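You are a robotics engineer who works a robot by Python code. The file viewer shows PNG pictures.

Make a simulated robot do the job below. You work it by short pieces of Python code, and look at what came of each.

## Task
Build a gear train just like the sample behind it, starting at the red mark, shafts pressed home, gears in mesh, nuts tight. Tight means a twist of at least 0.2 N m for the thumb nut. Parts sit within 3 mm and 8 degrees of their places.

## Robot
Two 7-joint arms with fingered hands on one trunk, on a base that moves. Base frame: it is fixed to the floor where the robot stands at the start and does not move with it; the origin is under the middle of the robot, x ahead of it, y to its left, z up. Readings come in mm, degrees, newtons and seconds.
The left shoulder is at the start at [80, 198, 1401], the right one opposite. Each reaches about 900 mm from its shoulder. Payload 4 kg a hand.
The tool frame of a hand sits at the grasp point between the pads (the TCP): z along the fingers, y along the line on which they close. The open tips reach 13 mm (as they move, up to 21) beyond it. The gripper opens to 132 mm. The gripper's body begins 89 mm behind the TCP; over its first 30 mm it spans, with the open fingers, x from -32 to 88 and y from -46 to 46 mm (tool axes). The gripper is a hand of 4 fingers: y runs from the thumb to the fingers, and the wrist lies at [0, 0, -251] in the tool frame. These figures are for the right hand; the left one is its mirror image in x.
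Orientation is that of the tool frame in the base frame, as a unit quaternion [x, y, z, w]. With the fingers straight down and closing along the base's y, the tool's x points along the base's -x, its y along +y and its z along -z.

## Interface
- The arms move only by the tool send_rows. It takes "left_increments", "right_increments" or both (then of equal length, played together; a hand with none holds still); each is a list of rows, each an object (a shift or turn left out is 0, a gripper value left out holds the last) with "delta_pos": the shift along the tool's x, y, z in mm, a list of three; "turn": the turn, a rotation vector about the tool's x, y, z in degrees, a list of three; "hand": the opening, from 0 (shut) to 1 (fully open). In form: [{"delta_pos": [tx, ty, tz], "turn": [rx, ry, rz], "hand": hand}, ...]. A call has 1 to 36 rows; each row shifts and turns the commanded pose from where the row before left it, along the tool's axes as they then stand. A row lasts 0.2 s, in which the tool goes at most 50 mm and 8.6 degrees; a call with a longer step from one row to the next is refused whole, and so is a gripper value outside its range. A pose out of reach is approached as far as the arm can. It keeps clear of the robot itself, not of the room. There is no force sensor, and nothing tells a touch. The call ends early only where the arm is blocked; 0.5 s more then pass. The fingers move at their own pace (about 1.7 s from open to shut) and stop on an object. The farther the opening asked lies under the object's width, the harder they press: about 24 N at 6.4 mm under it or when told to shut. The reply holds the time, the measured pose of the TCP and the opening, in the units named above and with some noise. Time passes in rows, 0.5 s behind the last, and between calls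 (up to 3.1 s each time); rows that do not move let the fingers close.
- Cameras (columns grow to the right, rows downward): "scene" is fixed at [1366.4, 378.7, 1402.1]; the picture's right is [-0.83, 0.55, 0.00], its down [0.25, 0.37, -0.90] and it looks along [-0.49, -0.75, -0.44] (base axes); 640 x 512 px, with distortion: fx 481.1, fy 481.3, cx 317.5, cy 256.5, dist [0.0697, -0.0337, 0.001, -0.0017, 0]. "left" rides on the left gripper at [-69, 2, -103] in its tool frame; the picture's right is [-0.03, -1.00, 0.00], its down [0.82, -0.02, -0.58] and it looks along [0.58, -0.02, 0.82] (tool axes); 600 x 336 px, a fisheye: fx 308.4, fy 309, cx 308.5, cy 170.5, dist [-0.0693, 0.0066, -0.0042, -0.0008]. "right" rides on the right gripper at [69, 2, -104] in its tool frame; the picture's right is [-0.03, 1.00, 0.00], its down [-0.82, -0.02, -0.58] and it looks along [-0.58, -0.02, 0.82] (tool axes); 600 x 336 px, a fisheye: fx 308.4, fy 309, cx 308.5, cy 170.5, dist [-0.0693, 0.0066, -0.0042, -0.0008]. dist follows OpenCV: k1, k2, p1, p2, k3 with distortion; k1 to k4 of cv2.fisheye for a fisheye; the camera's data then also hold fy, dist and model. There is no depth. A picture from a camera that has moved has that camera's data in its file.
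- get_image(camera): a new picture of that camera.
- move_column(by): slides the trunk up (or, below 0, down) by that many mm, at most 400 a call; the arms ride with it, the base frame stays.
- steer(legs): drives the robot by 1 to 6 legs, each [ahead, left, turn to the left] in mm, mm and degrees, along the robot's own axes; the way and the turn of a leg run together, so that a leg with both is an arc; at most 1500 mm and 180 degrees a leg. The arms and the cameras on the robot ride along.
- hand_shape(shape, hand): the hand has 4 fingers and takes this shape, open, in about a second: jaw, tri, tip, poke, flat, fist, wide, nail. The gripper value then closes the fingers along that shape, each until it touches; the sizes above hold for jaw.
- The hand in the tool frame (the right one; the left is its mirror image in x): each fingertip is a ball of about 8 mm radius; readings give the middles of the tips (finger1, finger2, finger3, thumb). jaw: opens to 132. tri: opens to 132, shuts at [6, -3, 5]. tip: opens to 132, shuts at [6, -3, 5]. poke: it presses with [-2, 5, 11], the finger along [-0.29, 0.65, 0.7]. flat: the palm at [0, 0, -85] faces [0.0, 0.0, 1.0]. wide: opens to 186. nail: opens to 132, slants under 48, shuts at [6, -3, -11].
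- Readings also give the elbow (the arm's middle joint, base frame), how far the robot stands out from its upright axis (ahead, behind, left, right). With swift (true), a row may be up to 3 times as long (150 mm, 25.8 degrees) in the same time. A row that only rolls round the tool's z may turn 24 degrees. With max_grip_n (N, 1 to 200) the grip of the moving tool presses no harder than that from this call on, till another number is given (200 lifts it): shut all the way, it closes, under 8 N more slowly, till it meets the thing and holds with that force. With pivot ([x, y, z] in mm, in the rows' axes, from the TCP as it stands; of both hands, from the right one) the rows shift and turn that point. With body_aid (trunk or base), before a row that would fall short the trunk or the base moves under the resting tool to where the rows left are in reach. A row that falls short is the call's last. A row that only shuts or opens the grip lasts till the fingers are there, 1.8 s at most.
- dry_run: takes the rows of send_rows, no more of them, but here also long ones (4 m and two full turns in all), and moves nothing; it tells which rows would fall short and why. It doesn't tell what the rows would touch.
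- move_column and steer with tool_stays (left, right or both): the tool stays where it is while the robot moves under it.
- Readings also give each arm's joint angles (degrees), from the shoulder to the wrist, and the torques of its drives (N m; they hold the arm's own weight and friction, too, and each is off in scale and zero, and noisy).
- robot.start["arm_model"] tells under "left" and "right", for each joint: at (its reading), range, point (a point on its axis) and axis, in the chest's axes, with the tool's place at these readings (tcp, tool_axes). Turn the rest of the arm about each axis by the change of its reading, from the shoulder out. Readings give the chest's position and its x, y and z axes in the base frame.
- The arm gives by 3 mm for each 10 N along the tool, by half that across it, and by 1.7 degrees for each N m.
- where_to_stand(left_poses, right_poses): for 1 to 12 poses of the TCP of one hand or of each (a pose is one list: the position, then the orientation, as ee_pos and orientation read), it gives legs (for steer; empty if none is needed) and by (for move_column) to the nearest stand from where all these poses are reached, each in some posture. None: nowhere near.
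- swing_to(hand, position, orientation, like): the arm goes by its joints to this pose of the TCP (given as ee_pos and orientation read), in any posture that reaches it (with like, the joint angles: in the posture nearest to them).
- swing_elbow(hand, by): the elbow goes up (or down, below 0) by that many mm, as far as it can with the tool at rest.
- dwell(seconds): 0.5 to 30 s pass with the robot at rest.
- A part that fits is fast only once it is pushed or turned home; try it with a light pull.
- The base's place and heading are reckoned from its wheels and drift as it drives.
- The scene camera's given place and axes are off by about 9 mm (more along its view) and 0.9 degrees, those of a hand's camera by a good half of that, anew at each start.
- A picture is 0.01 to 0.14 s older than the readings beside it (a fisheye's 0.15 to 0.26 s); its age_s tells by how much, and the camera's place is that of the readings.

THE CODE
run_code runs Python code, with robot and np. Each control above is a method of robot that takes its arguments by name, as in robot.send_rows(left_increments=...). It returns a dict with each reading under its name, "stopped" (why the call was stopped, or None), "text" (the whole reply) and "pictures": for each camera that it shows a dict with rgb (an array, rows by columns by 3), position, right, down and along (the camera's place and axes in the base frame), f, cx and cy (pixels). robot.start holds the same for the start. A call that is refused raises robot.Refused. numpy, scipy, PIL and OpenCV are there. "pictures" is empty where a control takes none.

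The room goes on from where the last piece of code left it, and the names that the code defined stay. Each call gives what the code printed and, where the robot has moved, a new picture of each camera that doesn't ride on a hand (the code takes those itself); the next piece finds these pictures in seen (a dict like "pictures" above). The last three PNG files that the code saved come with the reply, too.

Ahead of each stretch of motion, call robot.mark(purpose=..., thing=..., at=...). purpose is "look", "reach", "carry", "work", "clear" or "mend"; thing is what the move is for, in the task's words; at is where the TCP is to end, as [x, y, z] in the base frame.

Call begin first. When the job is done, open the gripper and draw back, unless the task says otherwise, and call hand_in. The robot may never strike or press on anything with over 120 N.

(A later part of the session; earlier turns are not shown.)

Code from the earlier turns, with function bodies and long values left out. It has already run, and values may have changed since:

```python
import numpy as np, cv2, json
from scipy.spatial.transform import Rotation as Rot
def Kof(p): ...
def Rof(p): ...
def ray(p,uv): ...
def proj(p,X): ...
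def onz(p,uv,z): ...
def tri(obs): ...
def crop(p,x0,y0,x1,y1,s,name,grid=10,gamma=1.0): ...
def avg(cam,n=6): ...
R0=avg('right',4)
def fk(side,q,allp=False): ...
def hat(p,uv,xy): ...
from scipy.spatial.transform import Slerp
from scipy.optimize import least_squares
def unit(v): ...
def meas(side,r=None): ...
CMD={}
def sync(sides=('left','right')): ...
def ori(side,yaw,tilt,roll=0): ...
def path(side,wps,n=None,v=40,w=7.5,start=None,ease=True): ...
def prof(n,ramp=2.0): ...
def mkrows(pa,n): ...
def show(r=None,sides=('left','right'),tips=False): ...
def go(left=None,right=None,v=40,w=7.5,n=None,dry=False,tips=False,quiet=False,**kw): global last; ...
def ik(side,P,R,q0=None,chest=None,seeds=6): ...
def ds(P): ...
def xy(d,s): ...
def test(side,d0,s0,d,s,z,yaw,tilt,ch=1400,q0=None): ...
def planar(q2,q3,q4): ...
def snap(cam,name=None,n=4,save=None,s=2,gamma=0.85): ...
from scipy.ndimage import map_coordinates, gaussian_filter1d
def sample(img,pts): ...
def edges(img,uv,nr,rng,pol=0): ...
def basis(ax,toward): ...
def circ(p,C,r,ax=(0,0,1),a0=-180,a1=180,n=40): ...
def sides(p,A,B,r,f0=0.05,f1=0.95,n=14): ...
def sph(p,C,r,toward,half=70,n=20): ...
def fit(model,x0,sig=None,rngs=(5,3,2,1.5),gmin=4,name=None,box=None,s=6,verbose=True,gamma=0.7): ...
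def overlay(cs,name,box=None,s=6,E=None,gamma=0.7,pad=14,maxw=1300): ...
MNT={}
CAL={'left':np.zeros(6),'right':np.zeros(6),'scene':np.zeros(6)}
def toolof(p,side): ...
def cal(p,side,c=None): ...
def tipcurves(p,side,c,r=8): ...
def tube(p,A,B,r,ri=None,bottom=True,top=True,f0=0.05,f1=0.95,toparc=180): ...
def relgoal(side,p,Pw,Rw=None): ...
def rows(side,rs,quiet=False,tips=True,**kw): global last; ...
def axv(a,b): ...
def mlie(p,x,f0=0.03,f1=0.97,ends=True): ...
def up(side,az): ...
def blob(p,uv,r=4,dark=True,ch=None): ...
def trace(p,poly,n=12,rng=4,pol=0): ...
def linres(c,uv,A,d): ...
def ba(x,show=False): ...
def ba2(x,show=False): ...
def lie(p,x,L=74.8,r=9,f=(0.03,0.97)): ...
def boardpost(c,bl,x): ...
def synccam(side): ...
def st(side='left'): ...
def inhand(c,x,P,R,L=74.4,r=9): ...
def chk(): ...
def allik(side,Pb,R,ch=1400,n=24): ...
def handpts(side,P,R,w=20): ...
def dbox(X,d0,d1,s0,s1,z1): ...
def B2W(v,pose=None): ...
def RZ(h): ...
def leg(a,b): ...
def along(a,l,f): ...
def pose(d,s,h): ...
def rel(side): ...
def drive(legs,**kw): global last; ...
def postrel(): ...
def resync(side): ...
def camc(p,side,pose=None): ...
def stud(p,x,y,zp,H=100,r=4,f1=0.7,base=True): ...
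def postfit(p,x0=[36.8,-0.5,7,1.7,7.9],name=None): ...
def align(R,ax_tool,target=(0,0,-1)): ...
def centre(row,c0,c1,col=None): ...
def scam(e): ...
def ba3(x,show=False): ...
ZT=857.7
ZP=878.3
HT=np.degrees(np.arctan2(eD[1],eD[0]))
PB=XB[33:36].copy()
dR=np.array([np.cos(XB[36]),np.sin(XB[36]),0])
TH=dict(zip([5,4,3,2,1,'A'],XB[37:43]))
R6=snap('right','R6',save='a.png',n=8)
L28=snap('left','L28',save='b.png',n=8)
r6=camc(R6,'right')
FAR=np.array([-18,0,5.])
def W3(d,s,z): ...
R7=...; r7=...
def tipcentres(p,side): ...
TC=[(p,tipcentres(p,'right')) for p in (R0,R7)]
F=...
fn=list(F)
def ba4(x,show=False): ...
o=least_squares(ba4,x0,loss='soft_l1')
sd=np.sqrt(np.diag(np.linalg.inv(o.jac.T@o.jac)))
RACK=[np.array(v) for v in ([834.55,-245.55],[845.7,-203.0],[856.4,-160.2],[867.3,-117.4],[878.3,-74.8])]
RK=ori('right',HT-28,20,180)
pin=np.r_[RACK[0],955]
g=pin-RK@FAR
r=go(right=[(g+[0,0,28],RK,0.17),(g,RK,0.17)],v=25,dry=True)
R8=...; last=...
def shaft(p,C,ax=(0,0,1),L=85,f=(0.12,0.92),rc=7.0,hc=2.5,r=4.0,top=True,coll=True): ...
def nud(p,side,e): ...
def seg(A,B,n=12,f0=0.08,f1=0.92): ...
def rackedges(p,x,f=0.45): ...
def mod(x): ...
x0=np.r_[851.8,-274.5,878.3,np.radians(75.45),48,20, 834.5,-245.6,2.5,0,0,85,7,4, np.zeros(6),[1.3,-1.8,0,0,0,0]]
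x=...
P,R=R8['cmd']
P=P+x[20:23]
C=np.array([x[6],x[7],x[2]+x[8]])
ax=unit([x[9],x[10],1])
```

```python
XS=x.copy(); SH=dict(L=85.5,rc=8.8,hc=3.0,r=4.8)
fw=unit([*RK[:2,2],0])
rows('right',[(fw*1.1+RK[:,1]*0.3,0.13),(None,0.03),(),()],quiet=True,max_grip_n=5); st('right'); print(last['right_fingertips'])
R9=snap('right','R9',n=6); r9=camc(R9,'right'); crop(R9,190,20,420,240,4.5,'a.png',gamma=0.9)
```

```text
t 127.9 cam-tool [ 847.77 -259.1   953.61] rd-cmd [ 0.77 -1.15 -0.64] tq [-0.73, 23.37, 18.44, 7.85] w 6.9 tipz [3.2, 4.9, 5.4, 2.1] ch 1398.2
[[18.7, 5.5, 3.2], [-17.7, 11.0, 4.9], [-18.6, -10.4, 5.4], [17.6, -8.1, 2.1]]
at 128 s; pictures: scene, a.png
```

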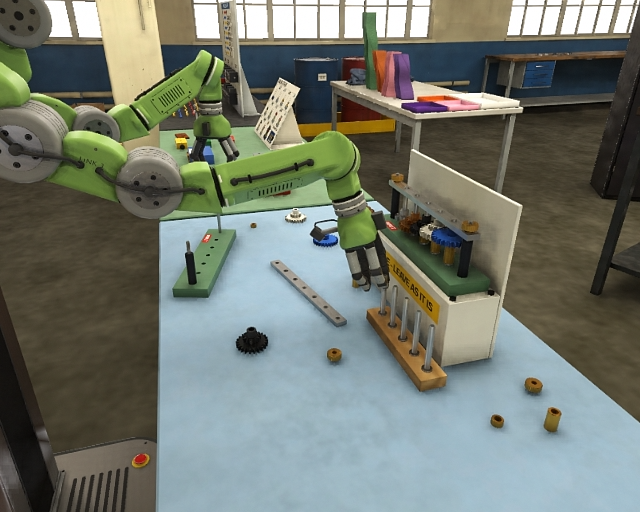

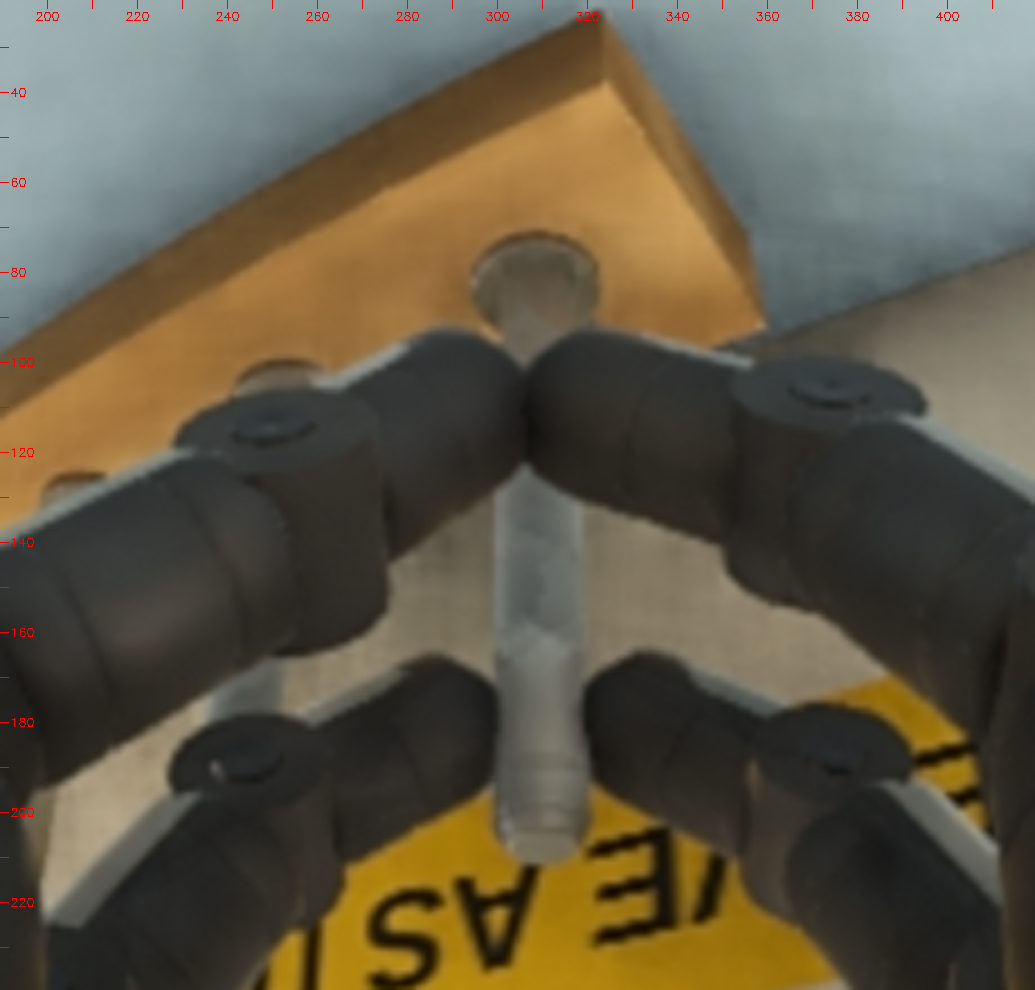

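```python
robot.mark(purpose="carry",thing="shaft 1",at=(PB+dR*TH[1]+[0,0,95]).tolist())
rows('right',[([0,0,4],),([0,0,8],),([0,0,10],),([0,0,10],),([0,0,8],),()],quiet=True); st('right'); print(last['right_fingertips'])
R10=snap('right','R10',n=6); r10=camc(R10,'right'); crop(R10,220,20,400,240,4.5,'a.png',gamma=0.9)
S6=snap('scene','S6',n=12); crop(S6,355,235,415,325,10,'b.png',gamma=0.9)
```

```text
t 129.3 cam-tool [ 848.68 -259.86  995.34] rd-cmd [-0.83  0.75  0.86] tq [-0.54, 23.87, 18.09, 7.54] w 6.8 tipz [3.2, 4.9, 5.4, 2.1] ch 1398.2
[[18.7, 5.5, 3.2], [-17.7, 11.0, 4.9], [-18.6, -10.4, 5.4], [17.6, -8.1, 2.1]]
at 130 s; pictures: scene, a.png, b.png
```

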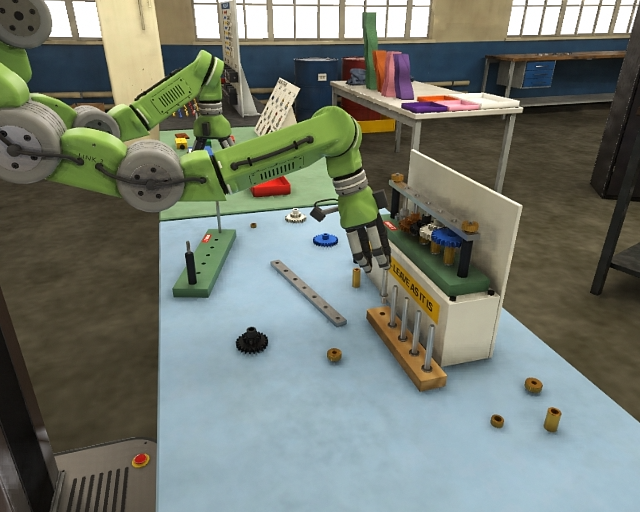

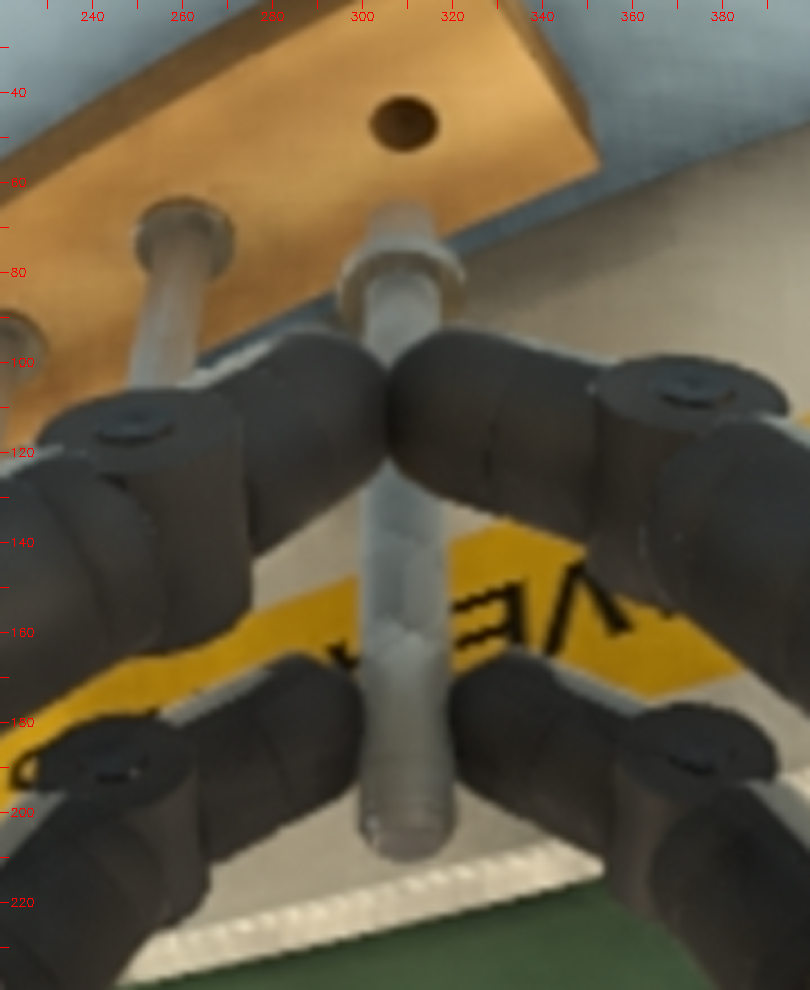

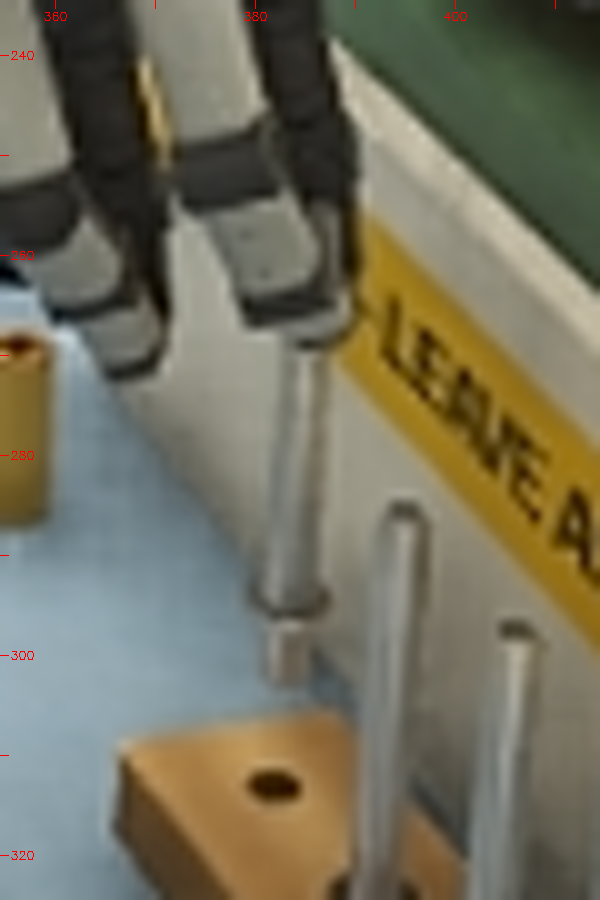

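```python
l28=camc(L28,'left')
hp={k:onz(l28,blob(L28,uv,5),ZP) for k,uv in ((3,(335,233.5)),(4,(336.5,256)),(5,(337.5,275.5)))}; hp['A']=onz(l28,(327,132.5),ZP)
for k in hp: print(k,hp[k],hp[k]-(PB+dR*TH[k]))
def fitplate(hp):
    t=np.array([TH[k] for k in hp]); X=np.array([hp[k] for k in hp]); d=unit(np.polyfit(t,X,1)[0]*[1,1,0]); return (X-np.outer(t,d)).mean(0),d
PB,dR=fitplate(hp); AZ=np.degrees(np.arctan2(dR[1],dR[0])); print(PB,AZ)
def shaftin(p,x0,name=None,rngs=(4,3,2,1.5)):
    """collar centre and lean of the held shaft in the tool frame"""
    c=camc(p,'right'); mm=np.ones((336,600)); mm[90:128]=0; mm[160:200]=0; c['mask']=mm; P,R=p['cmd']
    def mod(x):
        C=P+R@x[:3]; ax=R@unit([x[3],x[4],-1]); Fo=C-ax*x[5]
        return shaft(c,C,ax,**SH,f=(0.3,0.95))+[(c,circ(c,Fo,4.0,ax,-60,60,8))]+[(c,k) for k in sides(c,Fo,C,4.5,0.1,0.3,4)]
    return fit(mod,x0,[3,3,3,.05,.05,2],rngs=rngs,name=name,gamma=1,gmin=2.5)
xin=shaftin(R10,[6.0,0.3,72.6,-0.355,0,19],name='b.png')
RP=ori('right',AZ,20,180); axt=unit([xin[3],xin[4],-1]); foot=xin[:3]-axt*xin[5]; print(foot,np.degrees(np.arctan(xin[3])))
H1=PB+dR*TH[1]; g=H1+[0,0,16]-RP@foot
Rm=Slerp([0,1],Rot.from_matrix([CMD['right'][1],RP]))(0.5).as_matrix(); w=(CMD['right'][0]+g)/2+[0,0,22]
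r=go(right=[(w,Rm),(g,RP)],dry=True)
if 'every row' in r['text']:
    go(right=[(w,Rm),(g,RP)]); last=robot.dwell(seconds=0.5)
    R11=snap('right','R11',n=8,save='a.png'); print(toolof(R11,'right')[0]-CMD['right'][0],last['right_fingertips'])
```

```text
3 [1036.45 -679.57  878.3 ] [ 5.49  4.95 -0.18]
4 [1061.78 -642.01  878.3 ] [ 4.97  3.83 -0.18]
5 [1088.35 -602.65  878.3 ] [ 4.64  2.92 -0.18]
A [ 958.69 -795.08  878.3 ] [ 9.46 11.7  -0.18]
[1116.83 -560.33  878.3 ] -123.97004841881453
fit [ 4.66  0.59 73.11 -0.33 -0.01 19.57] sd [0.7  0.2  1.52 0.02 0.   0.96] rms 0.38
[10.87  0.69 91.66] -18.510765030732816
rows 15 every row is in reach
right fingertips at the last pose, as now bent (base frame): [[1009.0, -731.0, 975.0], [994.0, -762.0, 985.0], [976.0, -750.0, 985.0], [998.0, -723.0, 975.0]]
t 133.1 stopped None
right [ 996.1 -742.3  984. ] err [ 1.4  -1.94 -0.15] [ 0.17  0.04 -0.11] w 6.7 q [-45.7, -4.0, 49.3, 66.2, 150.7, 114.5, 27.5] tq [-0.41, 16.36, 17.49, 8.01, 0.16, -0.53, 0.27]
[ 0.76 -1.12  0.15] [[18.7, 5.5, 3.2], [-17.7, 11.0, 4.9], [-18.6, -10.4, 5.4], [17.6, -8.1, 2.1]]
at 134 s; pictures: scene, b.png, a.png
```

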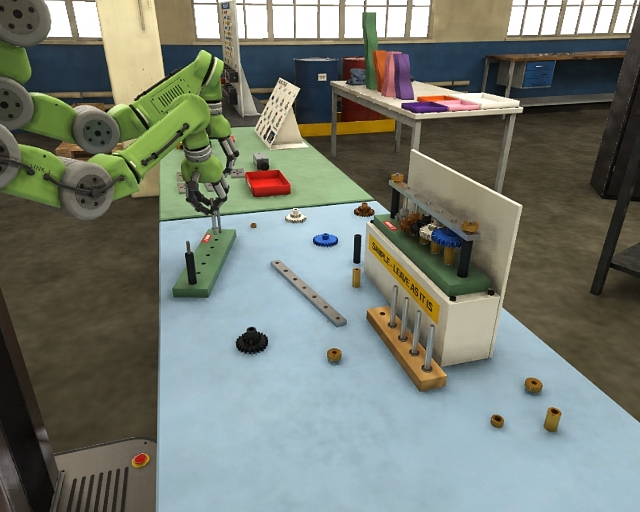

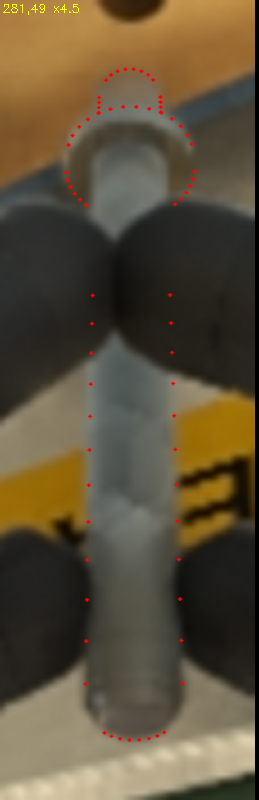

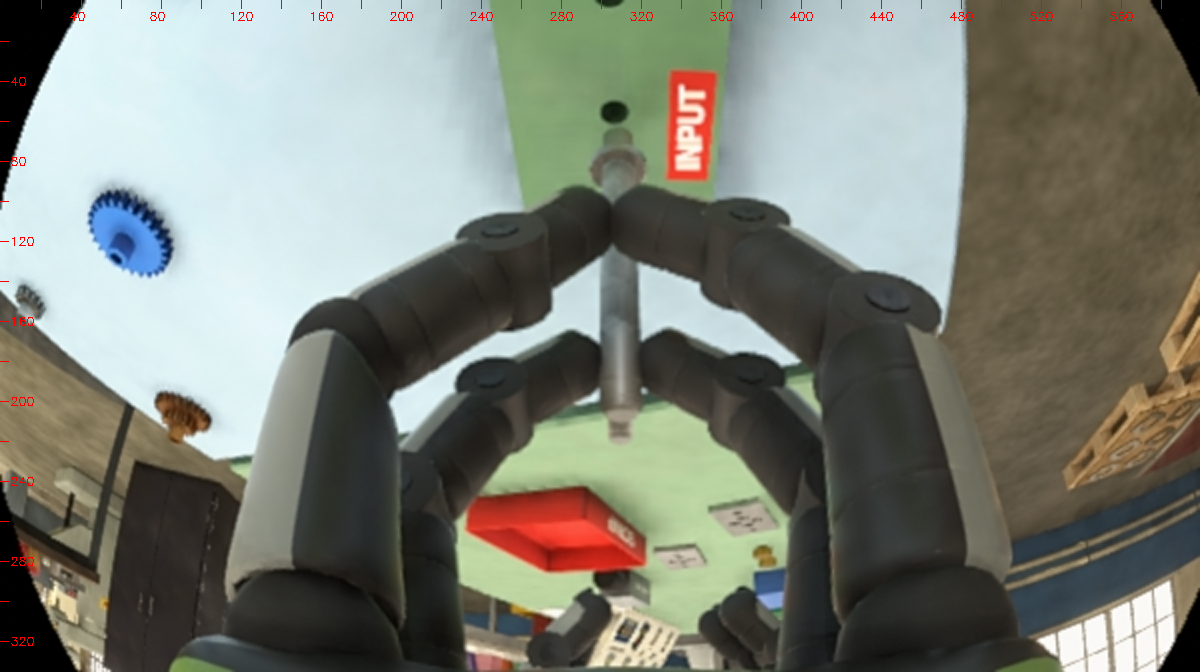

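```python
L29=snap('left','L29',n=8); crop(L29,280,110,390,260,6,'b.png',gamma=1)
r11=camc(R11,'right')
def hole(c,X,r=4.5,a0=-180,a1=180): return [(c,circ(c,np.array(X,float),r,a0=a0,a1=a1,n=24))]
xin2=shaftin(R11,[5.6,0.3,73.0,-0.35,0,19],name='a.png')
P,R=R11['cmd']; print(P+R@xin2[:3])
for zp in (878.3,879.5):
    hx=fit(lambda x: hole(r11,[x[0],x[1],zp],x[2]),[*onz(r11,(306,55.5),zp)[:2],4.5],verbose=False); print(zp,hx)
crop(R11,280,35,340,100,12,'c.png',gamma=1)
```

```text
fit [ 5.22  0.47 73.16 -0.34 -0.01 19.72] sd [0.65 0.16 1.37 0.02 0.   0.97] rms 0.40
[ 983.85 -757.3   913.62]
878.3 [ 982.22 -757.43    4.99]
879.5 [ 982.68 -756.77    4.96]
at 134 s; pictures: b.png, a.png, c.png
```

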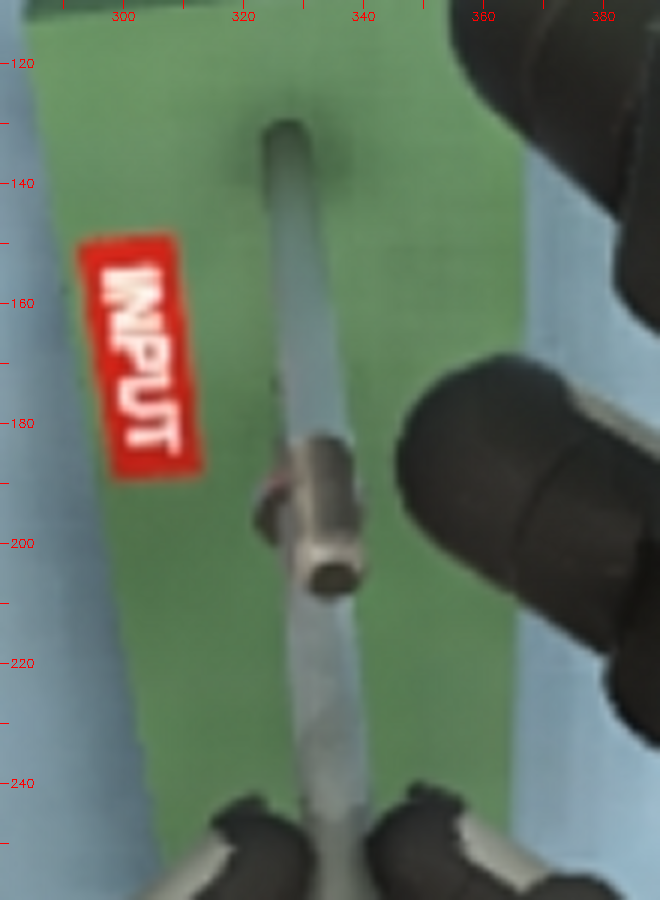

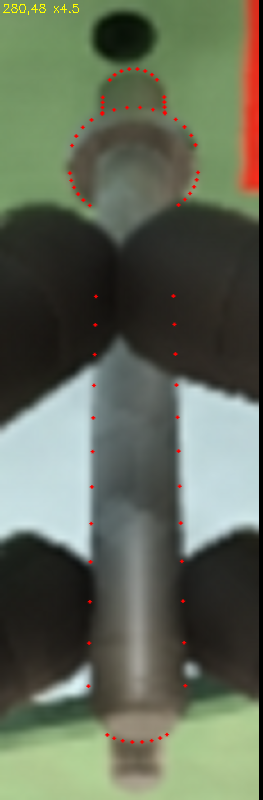

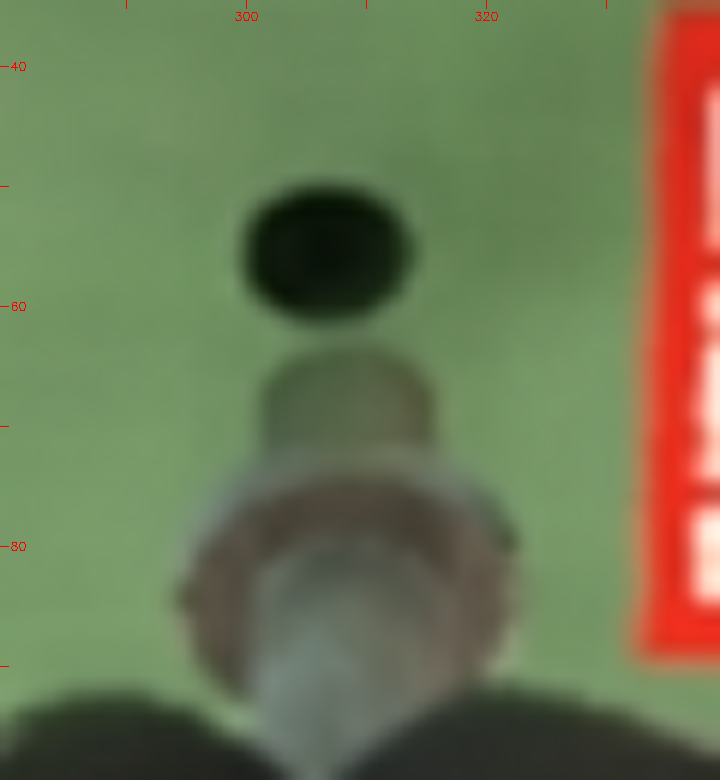

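```python
rows('right',[([-1.25,0.45,-4],),([0,0,-5],),([0,0,-3],),()],quiet=True); st('right')
R12=snap('right','R12',n=8); crop(R12,280,35,340,100,12,'c.png',gamma=1); r12=camc(R12,'right')
print(proj(r12,[982.5,-757.0,879]))
```

```text
t 134.5 cam-tool [ 993.58 -741.31  972.08] rd-cmd [ 0.05 -0.89  0.25] tq [-0.74, 16.9, 17.56, 7.83] w 6.7 tipz [3.2, 4.9, 5.4, 2.1] ch 1403.6
[308.64  64.74]
at 135 s; pictures: scene, c.png
```

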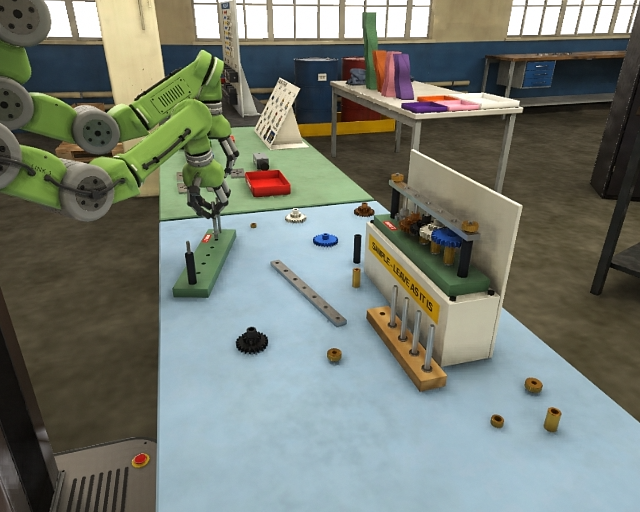

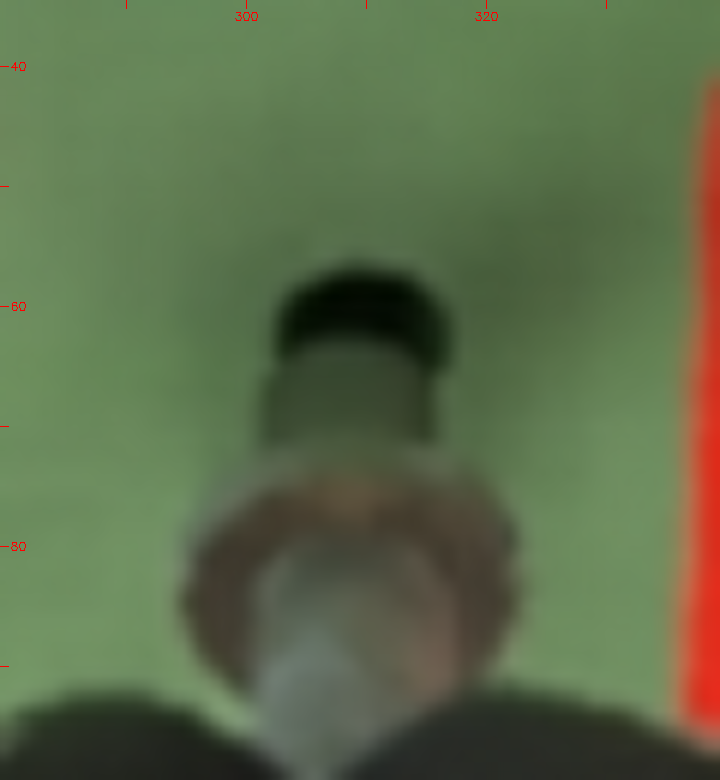

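```python
ZPR=879.0
def shaftin(p,x0,name=None,rngs=(3,2,1.5),footfit=True):
    """x: collar centre (tool), lean x, lean y; distance along the shaft is held near x0"""
    c=camc(p,'right'); mm=np.ones((336,600)); mm[91:128]=0; mm[160:200]=0; c['mask']=mm; P,R=p['cmd']
    def mod(x):
        C=P+R@x[:3]; ax=R@unit([x[3],x[4],-1]); Fo=C-ax*19.3
        out=shaft(c,C,ax,**SH,f=(0.3,0.95),coll=False)+[(c,circ(c,C,8.8,ax,a,b,7)) for a,b in ((45,125),(-125,-45))]
        return out+([(c,circ(c,Fo,4.2,ax,-55,55,10))]+[(c,k) for k in sides(c,Fo,C,4.8,0.1,0.3,4)] if footfit else [])
    return fit(mod,x0[:5],[3,3,0.5,.05,.05],rngs=rngs,name=name,gamma=1,gmin=2.5,verbose=False)
def offset(p,xin,H,name=None,arc=80):
    c=camc(p,'right'); P,R=p['cmd']; x=shaftin(p,xin); ax=R@unit([x[3],x[4],-1]); C=P+R@x[:3]; Fo=C-ax*19.3
    hx=fit(lambda y: [(c,circ(c,np.array([y[0],y[1],ZPR]),5.0,a0=-arc,a1=arc,n=20),HPOL)],H[:2],[4,4],verbose=False,rngs=(4,3,2,1.5))
    d=np.r_[hx,ZPR]-Fo; lat=np.array([-dR[1],dR[0],0])
    print('in-hand',x,'lean deg',np.degrees([ax@dR,ax@lat]),'hole',hx,'hole-foot along %.2f lat %.2f h %.2f'%(d@dR,d@lat,-d[2]))
    if name: overlay([(c,circ(c,np.r_[hx,ZPR],5.0,a0=-arc,a1=arc,n=12)),(c,circ(c,Fo,4.2,ax,-55,55,8)),(c,circ(c,C,8.8,ax,-125,125,20))],name,s=10,gamma=1,pad=10)
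    return x,np.r_[hx,ZPR],d
HPOL=-1
c=camc(R11,'right'); X=np.array([982.5,-757,879]); uv=proj(c,circ(c,X,5,a0=-80,a1=80,n=20)); t=np.gradient(uv,axis=0); nr=np.c_[-t[:,1],t[:,0]]
print('outward' if ((uv-proj(c,X))*nr).sum()>0 else 'inward'); HPOL=1 if ((uv-proj(c,X))*nr).sum()>0 else -1
xin=np.array([5.4,0.4,73.1,-0.345,0])
_=offset(R11,xin,X); xi,Hh,d=offset(R12,xin,X,'a.png')
rows('right',[([d[0]*0.8,d[1]*0.8,-0.5],),()],quiet=True); st('right')
R13=snap('right','R13',n=8); xi,Hh,d=offset(R13,xin,Hh,'b.png')
```

```text
outward
in-hand [ 5.5   0.27 73.08 -0.34 -0.  ] lean deg [-1.03 -0.14] hole [ 982.48 -757.08] hole-foot along 0.52 lat -1.11 h 15.30
in-hand [ 5.36  0.36 73.1  -0.34 -0.  ] lean deg [-1.07 -0.16] hole [ 983.96 -756.13] hole-foot along -1.56 lat 0.78 h 3.34
t 135.0 cam-tool [ 996.7  -740.03  973.36] rd-cmd [-0.67  0.22 -1.35] tq [-0.61, 16.38, 17.8, 7.94] w 6.7 tipz [3.2, 4.9, 5.4, 2.1] ch 1403.6
in-hand [ 6.52  0.36 73.06 -0.37 -0.  ] lean deg [ 0.25 -0.24] hole [ 983.46 -757.25] hole-foot along 2.44 lat 0.33 h 2.46
at 135 s; pictures: scene, a.png, b.png
```

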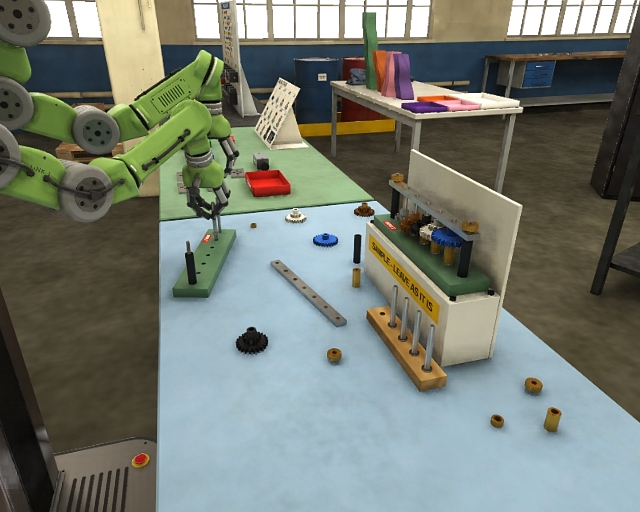

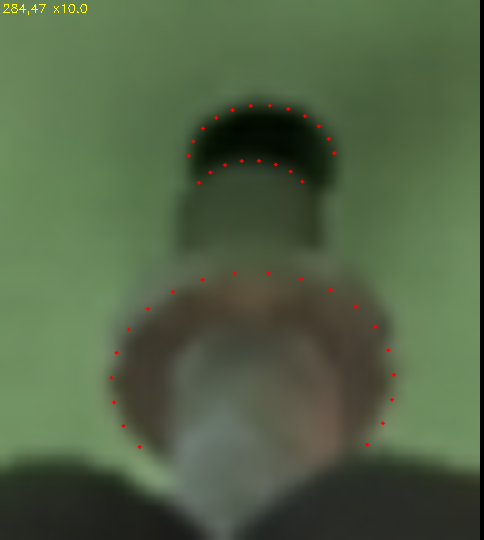

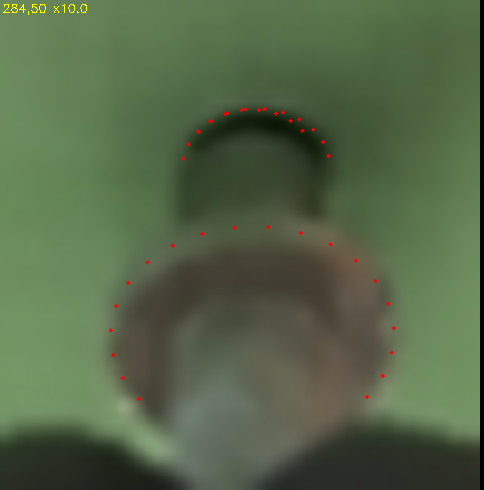

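```python
rows('right',[(dR*0.3+[0,0,-2],),([0,0,-2],),([0,0,-2],),([0,0,-2],),()],quiet=True); st('right'); print(last['right_fingertips'])
R14=snap('right','R14',n=8); print(shaftin(R14,xin,footfit=False)); crop(R14,260,35,360,230,5,'a.png',gamma=1)
```

```text
t 136.3 cam-tool [ 995.21 -740.76  963.93] rd-cmd [-0.   -0.03  0.35] tq [-0.76, 17.07, 17.25, 7.74] w 6.7 tipz [3.2, 4.9, 5.4, 2.1] ch 1403.6
[[18.7, 5.5, 3.2], [-17.7, 11.0, 4.9], [-18.6, -10.4, 5.4], [17.6, -8.1, 2.1]]
[ 5.27  0.18 73.11 -0.34  0.  ]
at 136 s; pictures: scene, a.png
```

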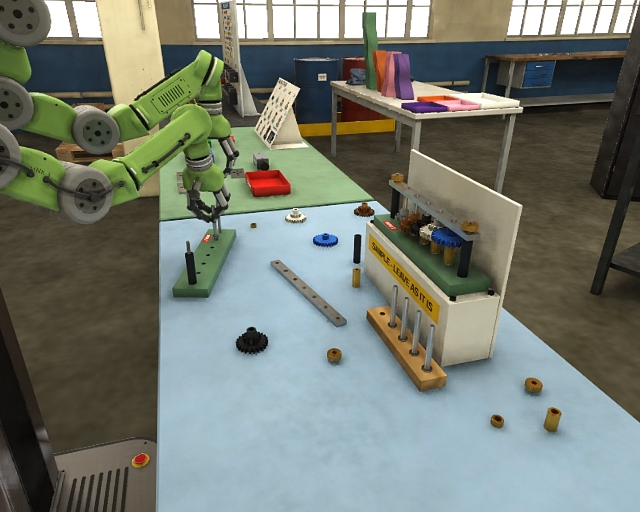

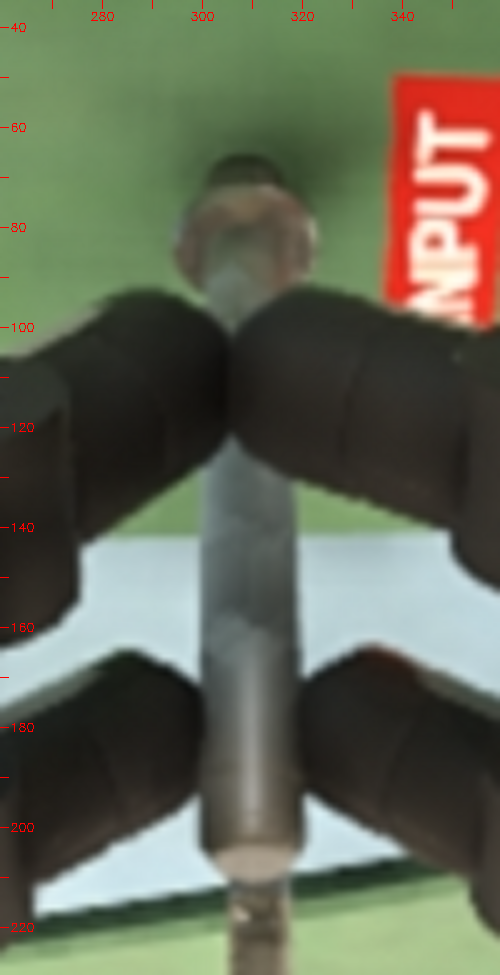

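```python
def toprow(p):
    q=trace(p,[(307,211),(313,211)],5,6) if 0 else None
    g=p['rgb'][195:232,306:314].astype(float).mean(1); d=np.linalg.norm(np.diff(gaussian_filter1d(g,0.8,axis=0),axis=0),axis=1); return np.round(d[5:30],0)
for i in range(2):
    rows('right',[([0,0,-2],),([0,0,-2],),([0,0,-1],),()],quiet=True); st('right'); print(last['right_fingertips'])
    p=snap('right',n=4); crop(p,260,35,360,230,4,'ab'[i]+'.png',gamma=1)
    if last['right_joint torques'][1]<14.5: break
```

```text
t 137.2 cam-tool [ 995.63 -740.88  960.76] rd-cmd [ 1.3  -1.83  0.45] tq [-0.72, 16.47, 17.5, 7.99] w 6.7 tipz [3.2, 4.9, 5.4, 2.1] ch 1403.6
[[18.7, 5.5, 3.2], [-17.7, 11.0, 4.9], [-18.6, -10.4, 5.4], [17.6, -8.1, 2.1]]
t 138.1 cam-tool [ 996.98 -741.36  954.78] rd-cmd [-0.1  -1.43  0.95] tq [-0.76, 15.96, 17.32, 7.79] w 6.7 tipz [3.2, 4.9, 5.4, 2.1] ch 1403.6
[[18.7, 5.5, 3.2], [-17.7, 11.0, 4.9], [-18.6, -10.4, 5.4], [17.6, -8.1, 2.1]]
at 138 s; pictures: scene, a.png, b.png
```

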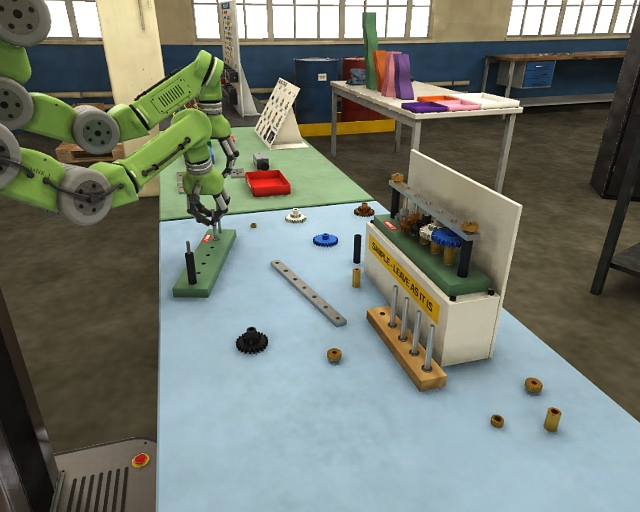

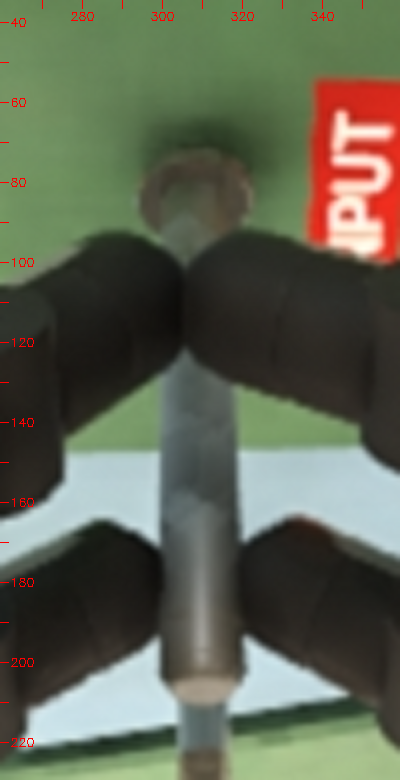

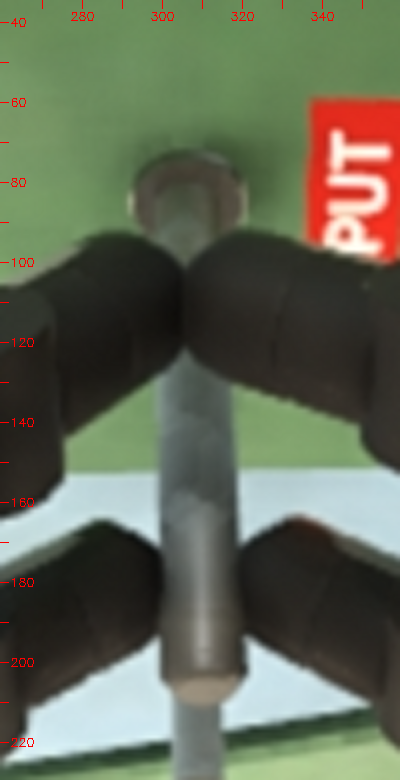

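```python
robot.mark(purpose="work",thing="press shaft 1 home",at=(CMD['right'][0]+[0,0,-4]).tolist())
for i in range(2):
    rows('right',[([0,0,-1],),([0,0,-1],),()],quiet=True); st('right'); print(last['right_fingertips'])
    p=snap('right',n=4); crop(p,260,35,360,230,4,'ab'[i]+'.png',gamma=1)
L30=snap('left','L30',n=8); crop(L30,290,140,370,260,7,'c.png',gamma=1)
```

```text
t 138.9 cam-tool [ 994.65 -741.73  952.28] rd-cmd [ 1.3  -2.13  2.15] tq [-0.8, 14.46, 15.04, 6.32] w 6.7 tipz [3.2, 4.9, 5.4, 2.1] ch 1403.7
[[18.7, 5.5, 3.2], [-17.7, 11.0, 4.9], [-18.6, -10.4, 5.4], [17.6, -8.1, 2.1]]
t 139.6 cam-tool [ 994.39 -741.29  951.47] rd-cmd [-1.   -2.03  2.35] tq [-0.63, 12.58, 14.36, 5.99] w 6.9 tipz [3.2, 4.9, 5.4, 2.1] ch 1403.7
[[18.7, 5.5, 3.2], [-17.7, 11.0, 4.9], [-18.6, -10.4, 5.4], [17.6, -8.1, 2.1]]
at 140 s; pictures: scene, a.png, b.png, c.png
```

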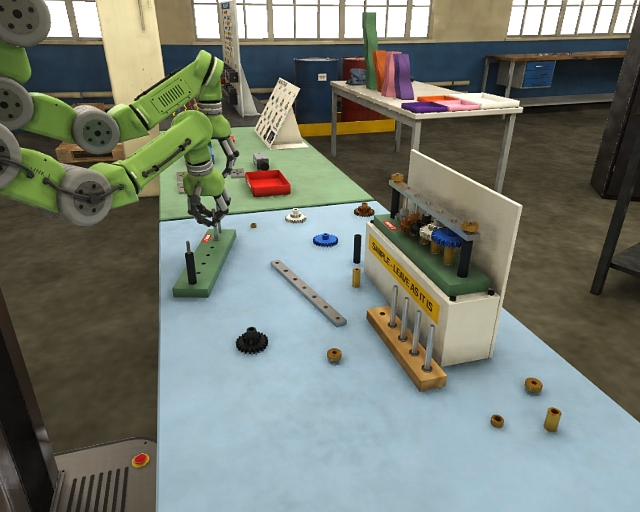

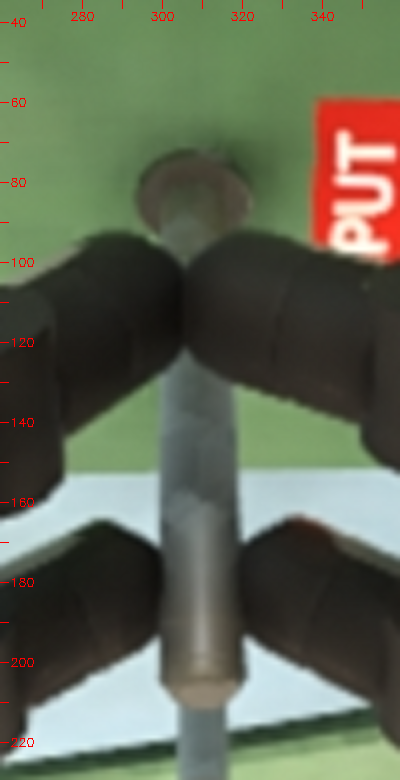

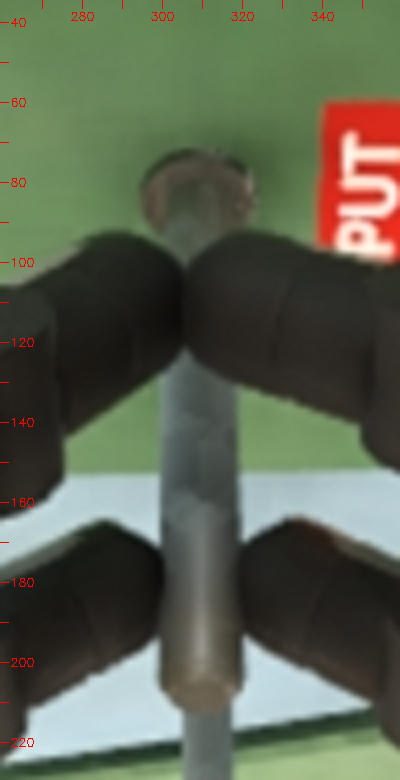

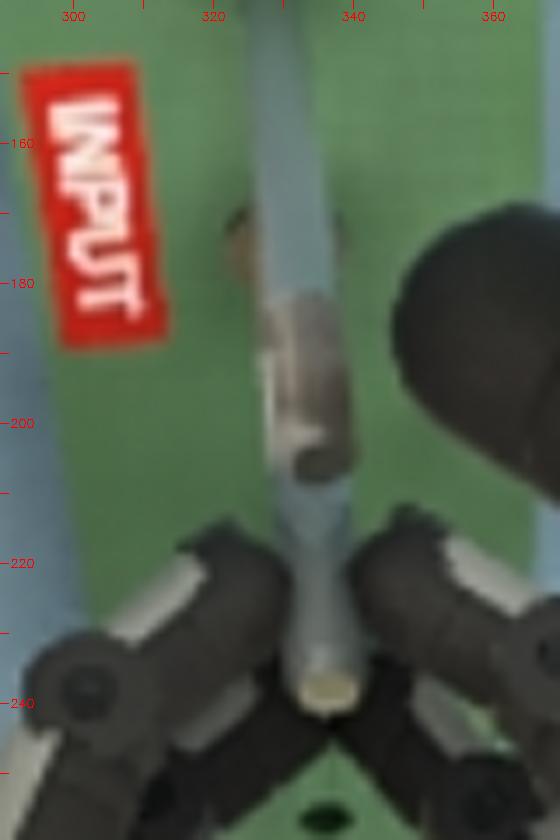

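```python
def shift(a,b,box):
    x0,y0,x1,y1=box; g=lambda p: cv2.cvtColor(p['rgb'],cv2.COLOR_RGB2GRAY).astype(np.float32)
    M=np.array([[1,0,x0],[0,1,y0]],np.float32)
    try: cc,M=cv2.findTransformECC(g(a)[y0:y1,x0:x1],g(b),M,cv2.MOTION_TRANSLATION,(3,100,1e-5),None,1)
    except Exception as e: return None
    return M[:,2]-[x0,y0]
Rref=p
rows('right',[(None,0.0),()],quiet=True,max_grip_n=16); st('right'); print(last['right_fingertips'])
for i in range(3):
    rows('right',[([0,0,-1],),([0,0,-1],),()],quiet=True); st('right')
    q=snap('left',n=6); p=snap('right',n=4); print('  L top',shift(L30,q,(330,231,343,243)),'L collar',shift(L30,q,(319,166,327,183)),'R label',shift(Rref,p,(336,55,365,90)),'R collar',shift(Rref,p,(292,68,326,90)),last['right_fingertips'][1:3])
crop(p,260,35,360,230,4,'a.png',gamma=1); crop(q,290,140,370,260,7,'c.png',gamma=1)
```

```text
t 145.0 cam-tool [ 994.42 -741.46  951.11] rd-cmd [-1.   -2.23  2.05] tq [-0.44, 13.15, 14.36, 5.9] w 6.3 tipz [2.0, 5.1, 3.4, 2.6] ch 1403.6
[[18.2, 5.5, 2.0], [-17.7, 10.2, 5.1], [-17.5, -10.2, 3.4], [17.5, -5.5, 2.6]]
t 145.8 cam-tool [ 992.96 -742.01  951.85] rd-cmd [-1.2  -1.13  4.85] tq [-0.39, 11.42, 12.93, 5.12] w 6.3 tipz [2.0, 5.1, 3.4, 2.6] ch 1402.4
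  L top [ 0.45 -0.44] L collar [ 0.22 -0.51] R label [0.58 0.41] R collar [0.01 0.28] [[-17.7, 10.2, 5.1], [-17.5, -10.2, 3.4]]
t 147.6 cam-tool [ 992.68 -742.33  951.55] rd-cmd [-1.5  -1.43  6.55] tq [-0.33, 10.75, 11.4, 4.18] w 6.3 tipz [2.0, 5.1, 3.4, 2.6] ch 1402.4
  L top [ 0.42 -0.85] L collar [0.68 1.22] R label [0.78 0.07] R collar [0.23 0.12] [[-17.7, 10.2, 5.1], [-17.5, -10.2, 3.4]]
t 149.5 cam-tool [ 993.41 -742.22  949.96] rd-cmd [-0.6  -3.13  6.65] tq [-0.02, 7.95, 9.48, 2.95] w 6.4 tipz [2.0, 5.1, 3.4, 2.6] ch 1403.6
  L top [ 0.62 -1.56] L collar [0.79 0.81] R label [ 1.12 -0.19] R collar [ 0.35 -0.18] [[-17.7, 10.2, 5.1], [-17.5, -10.2, 3.4]]
at 151 s; pictures: scene, a.png, c.png
```

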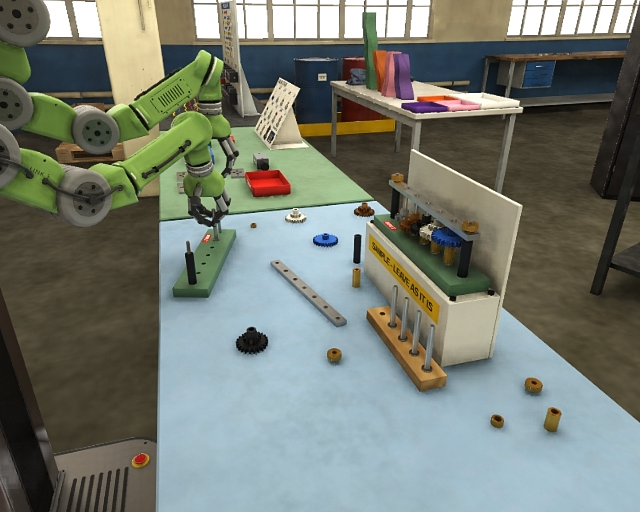

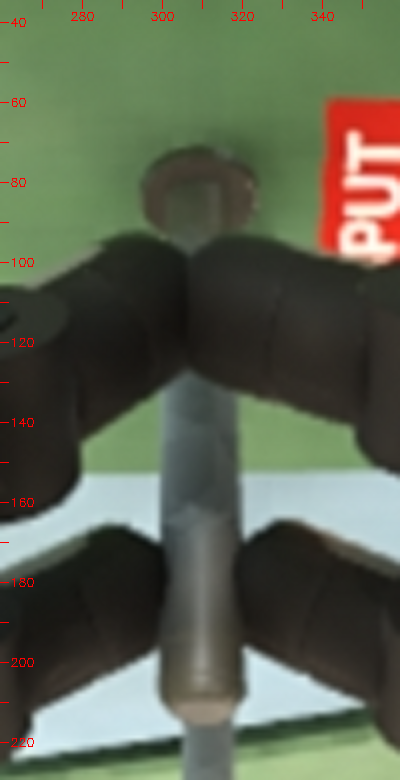

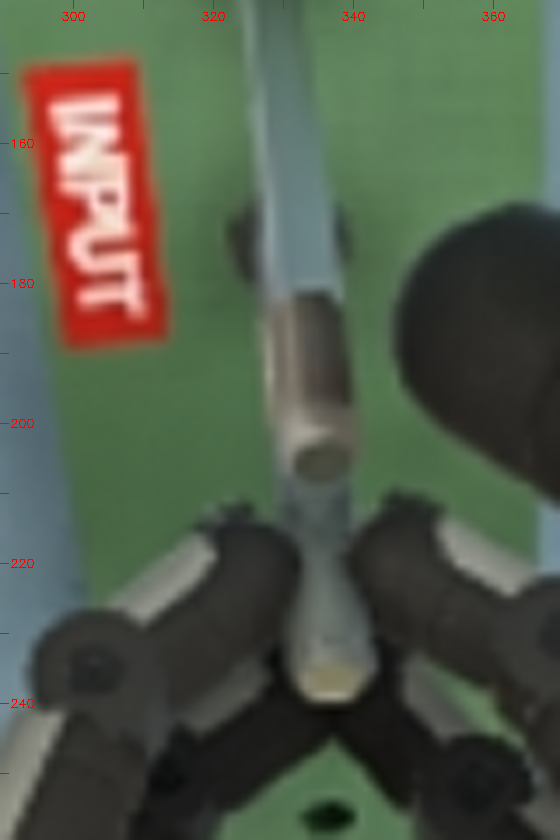

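```python
rows('right',[([0,0,4],),([0,0,4],),([0,0,2],),()],quiet=True); st('right'); p1=snap('right',n=4)
print('R label',shift(Rref,p1,(336,55,365,90)),'R collar',shift(Rref,p1,(292,68,326,90)))
rows('right',[([0,0,1.5],),([0,0,1.5],),()],quiet=True); st('right'); p=snap('right',n=4)
print('R label',shift(Rref,p,(336,55,365,90)),'R collar',shift(Rref,p,(292,68,326,90)))
crop(p,260,35,360,230,4,'a.png',gamma=1)
```

```text
t 153.5 cam-tool [ 994.57 -741.72  951.66] rd-cmd [ 0.1  -1.63 -1.35] tq [-0.5, 16.01, 16.92, 7.64] w 6.3 tipz [2.0, 5.1, 5.8, 2.6] ch 1402.8
R label [-0.52 -0.07] R collar [-0.96 -0.13]
t 154.9 cam-tool [ 994.76 -742.27  952.6 ] rd-cmd [-0.2  -2.03 -4.45] tq [-0.5, 18.64, 19.54, 9.15] w 6.2 tipz [2.0, 5.5, 5.8, 2.6] ch 1402.8
R label [-0.72 -0.16] R collar [-1.26 -0.02]
at 155 s; pictures: scene, a.png
```

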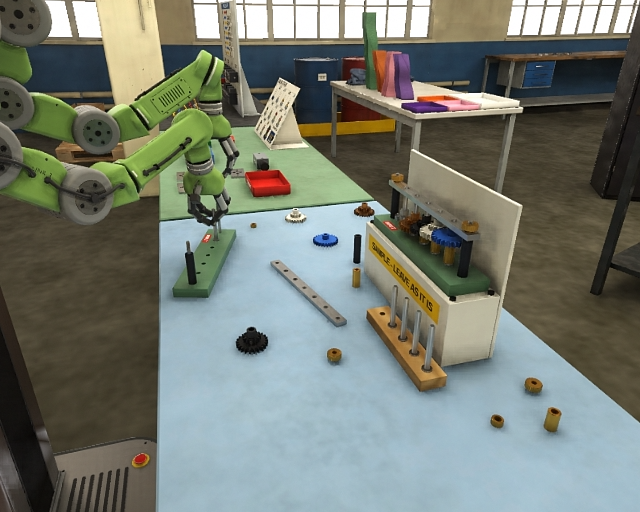

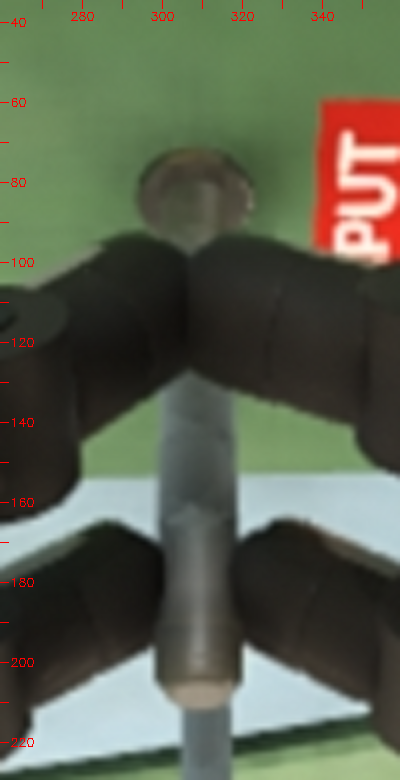

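```python
rows('right',[([0,0,1.0],),([0,0,2],),([0,0,2],)],quiet=True,max_grip_n=3); st('right'); p=snap('right',n=4)
print('R label',shift(Rref,p,(336,55,365,90)),'R collar',shift(Rref,p,(292,68,326,90)),last['right_fingertips'])
crop(p,260,35,360,230,4,'a.png',gamma=1)
```

```text
t 155.9 cam-tool [ 995.61 -739.47  961.53] rd-cmd [ 0.5  -0.33 -0.95] tq [-0.99, 19.57, 19.44, 8.9] w 4.8 tipz [3.1, 4.5, 5.4, 3.5] ch 1402.5
R label [-3.75  2.25] R collar [-1.62 -4.98] [[18.2, 6.3, 3.1], [-17.7, 11.2, 4.5], [-17.6, -12.6, 5.4], [19.0, -9.0, 3.5]]
at 156 s; pictures: scene, a.png
```

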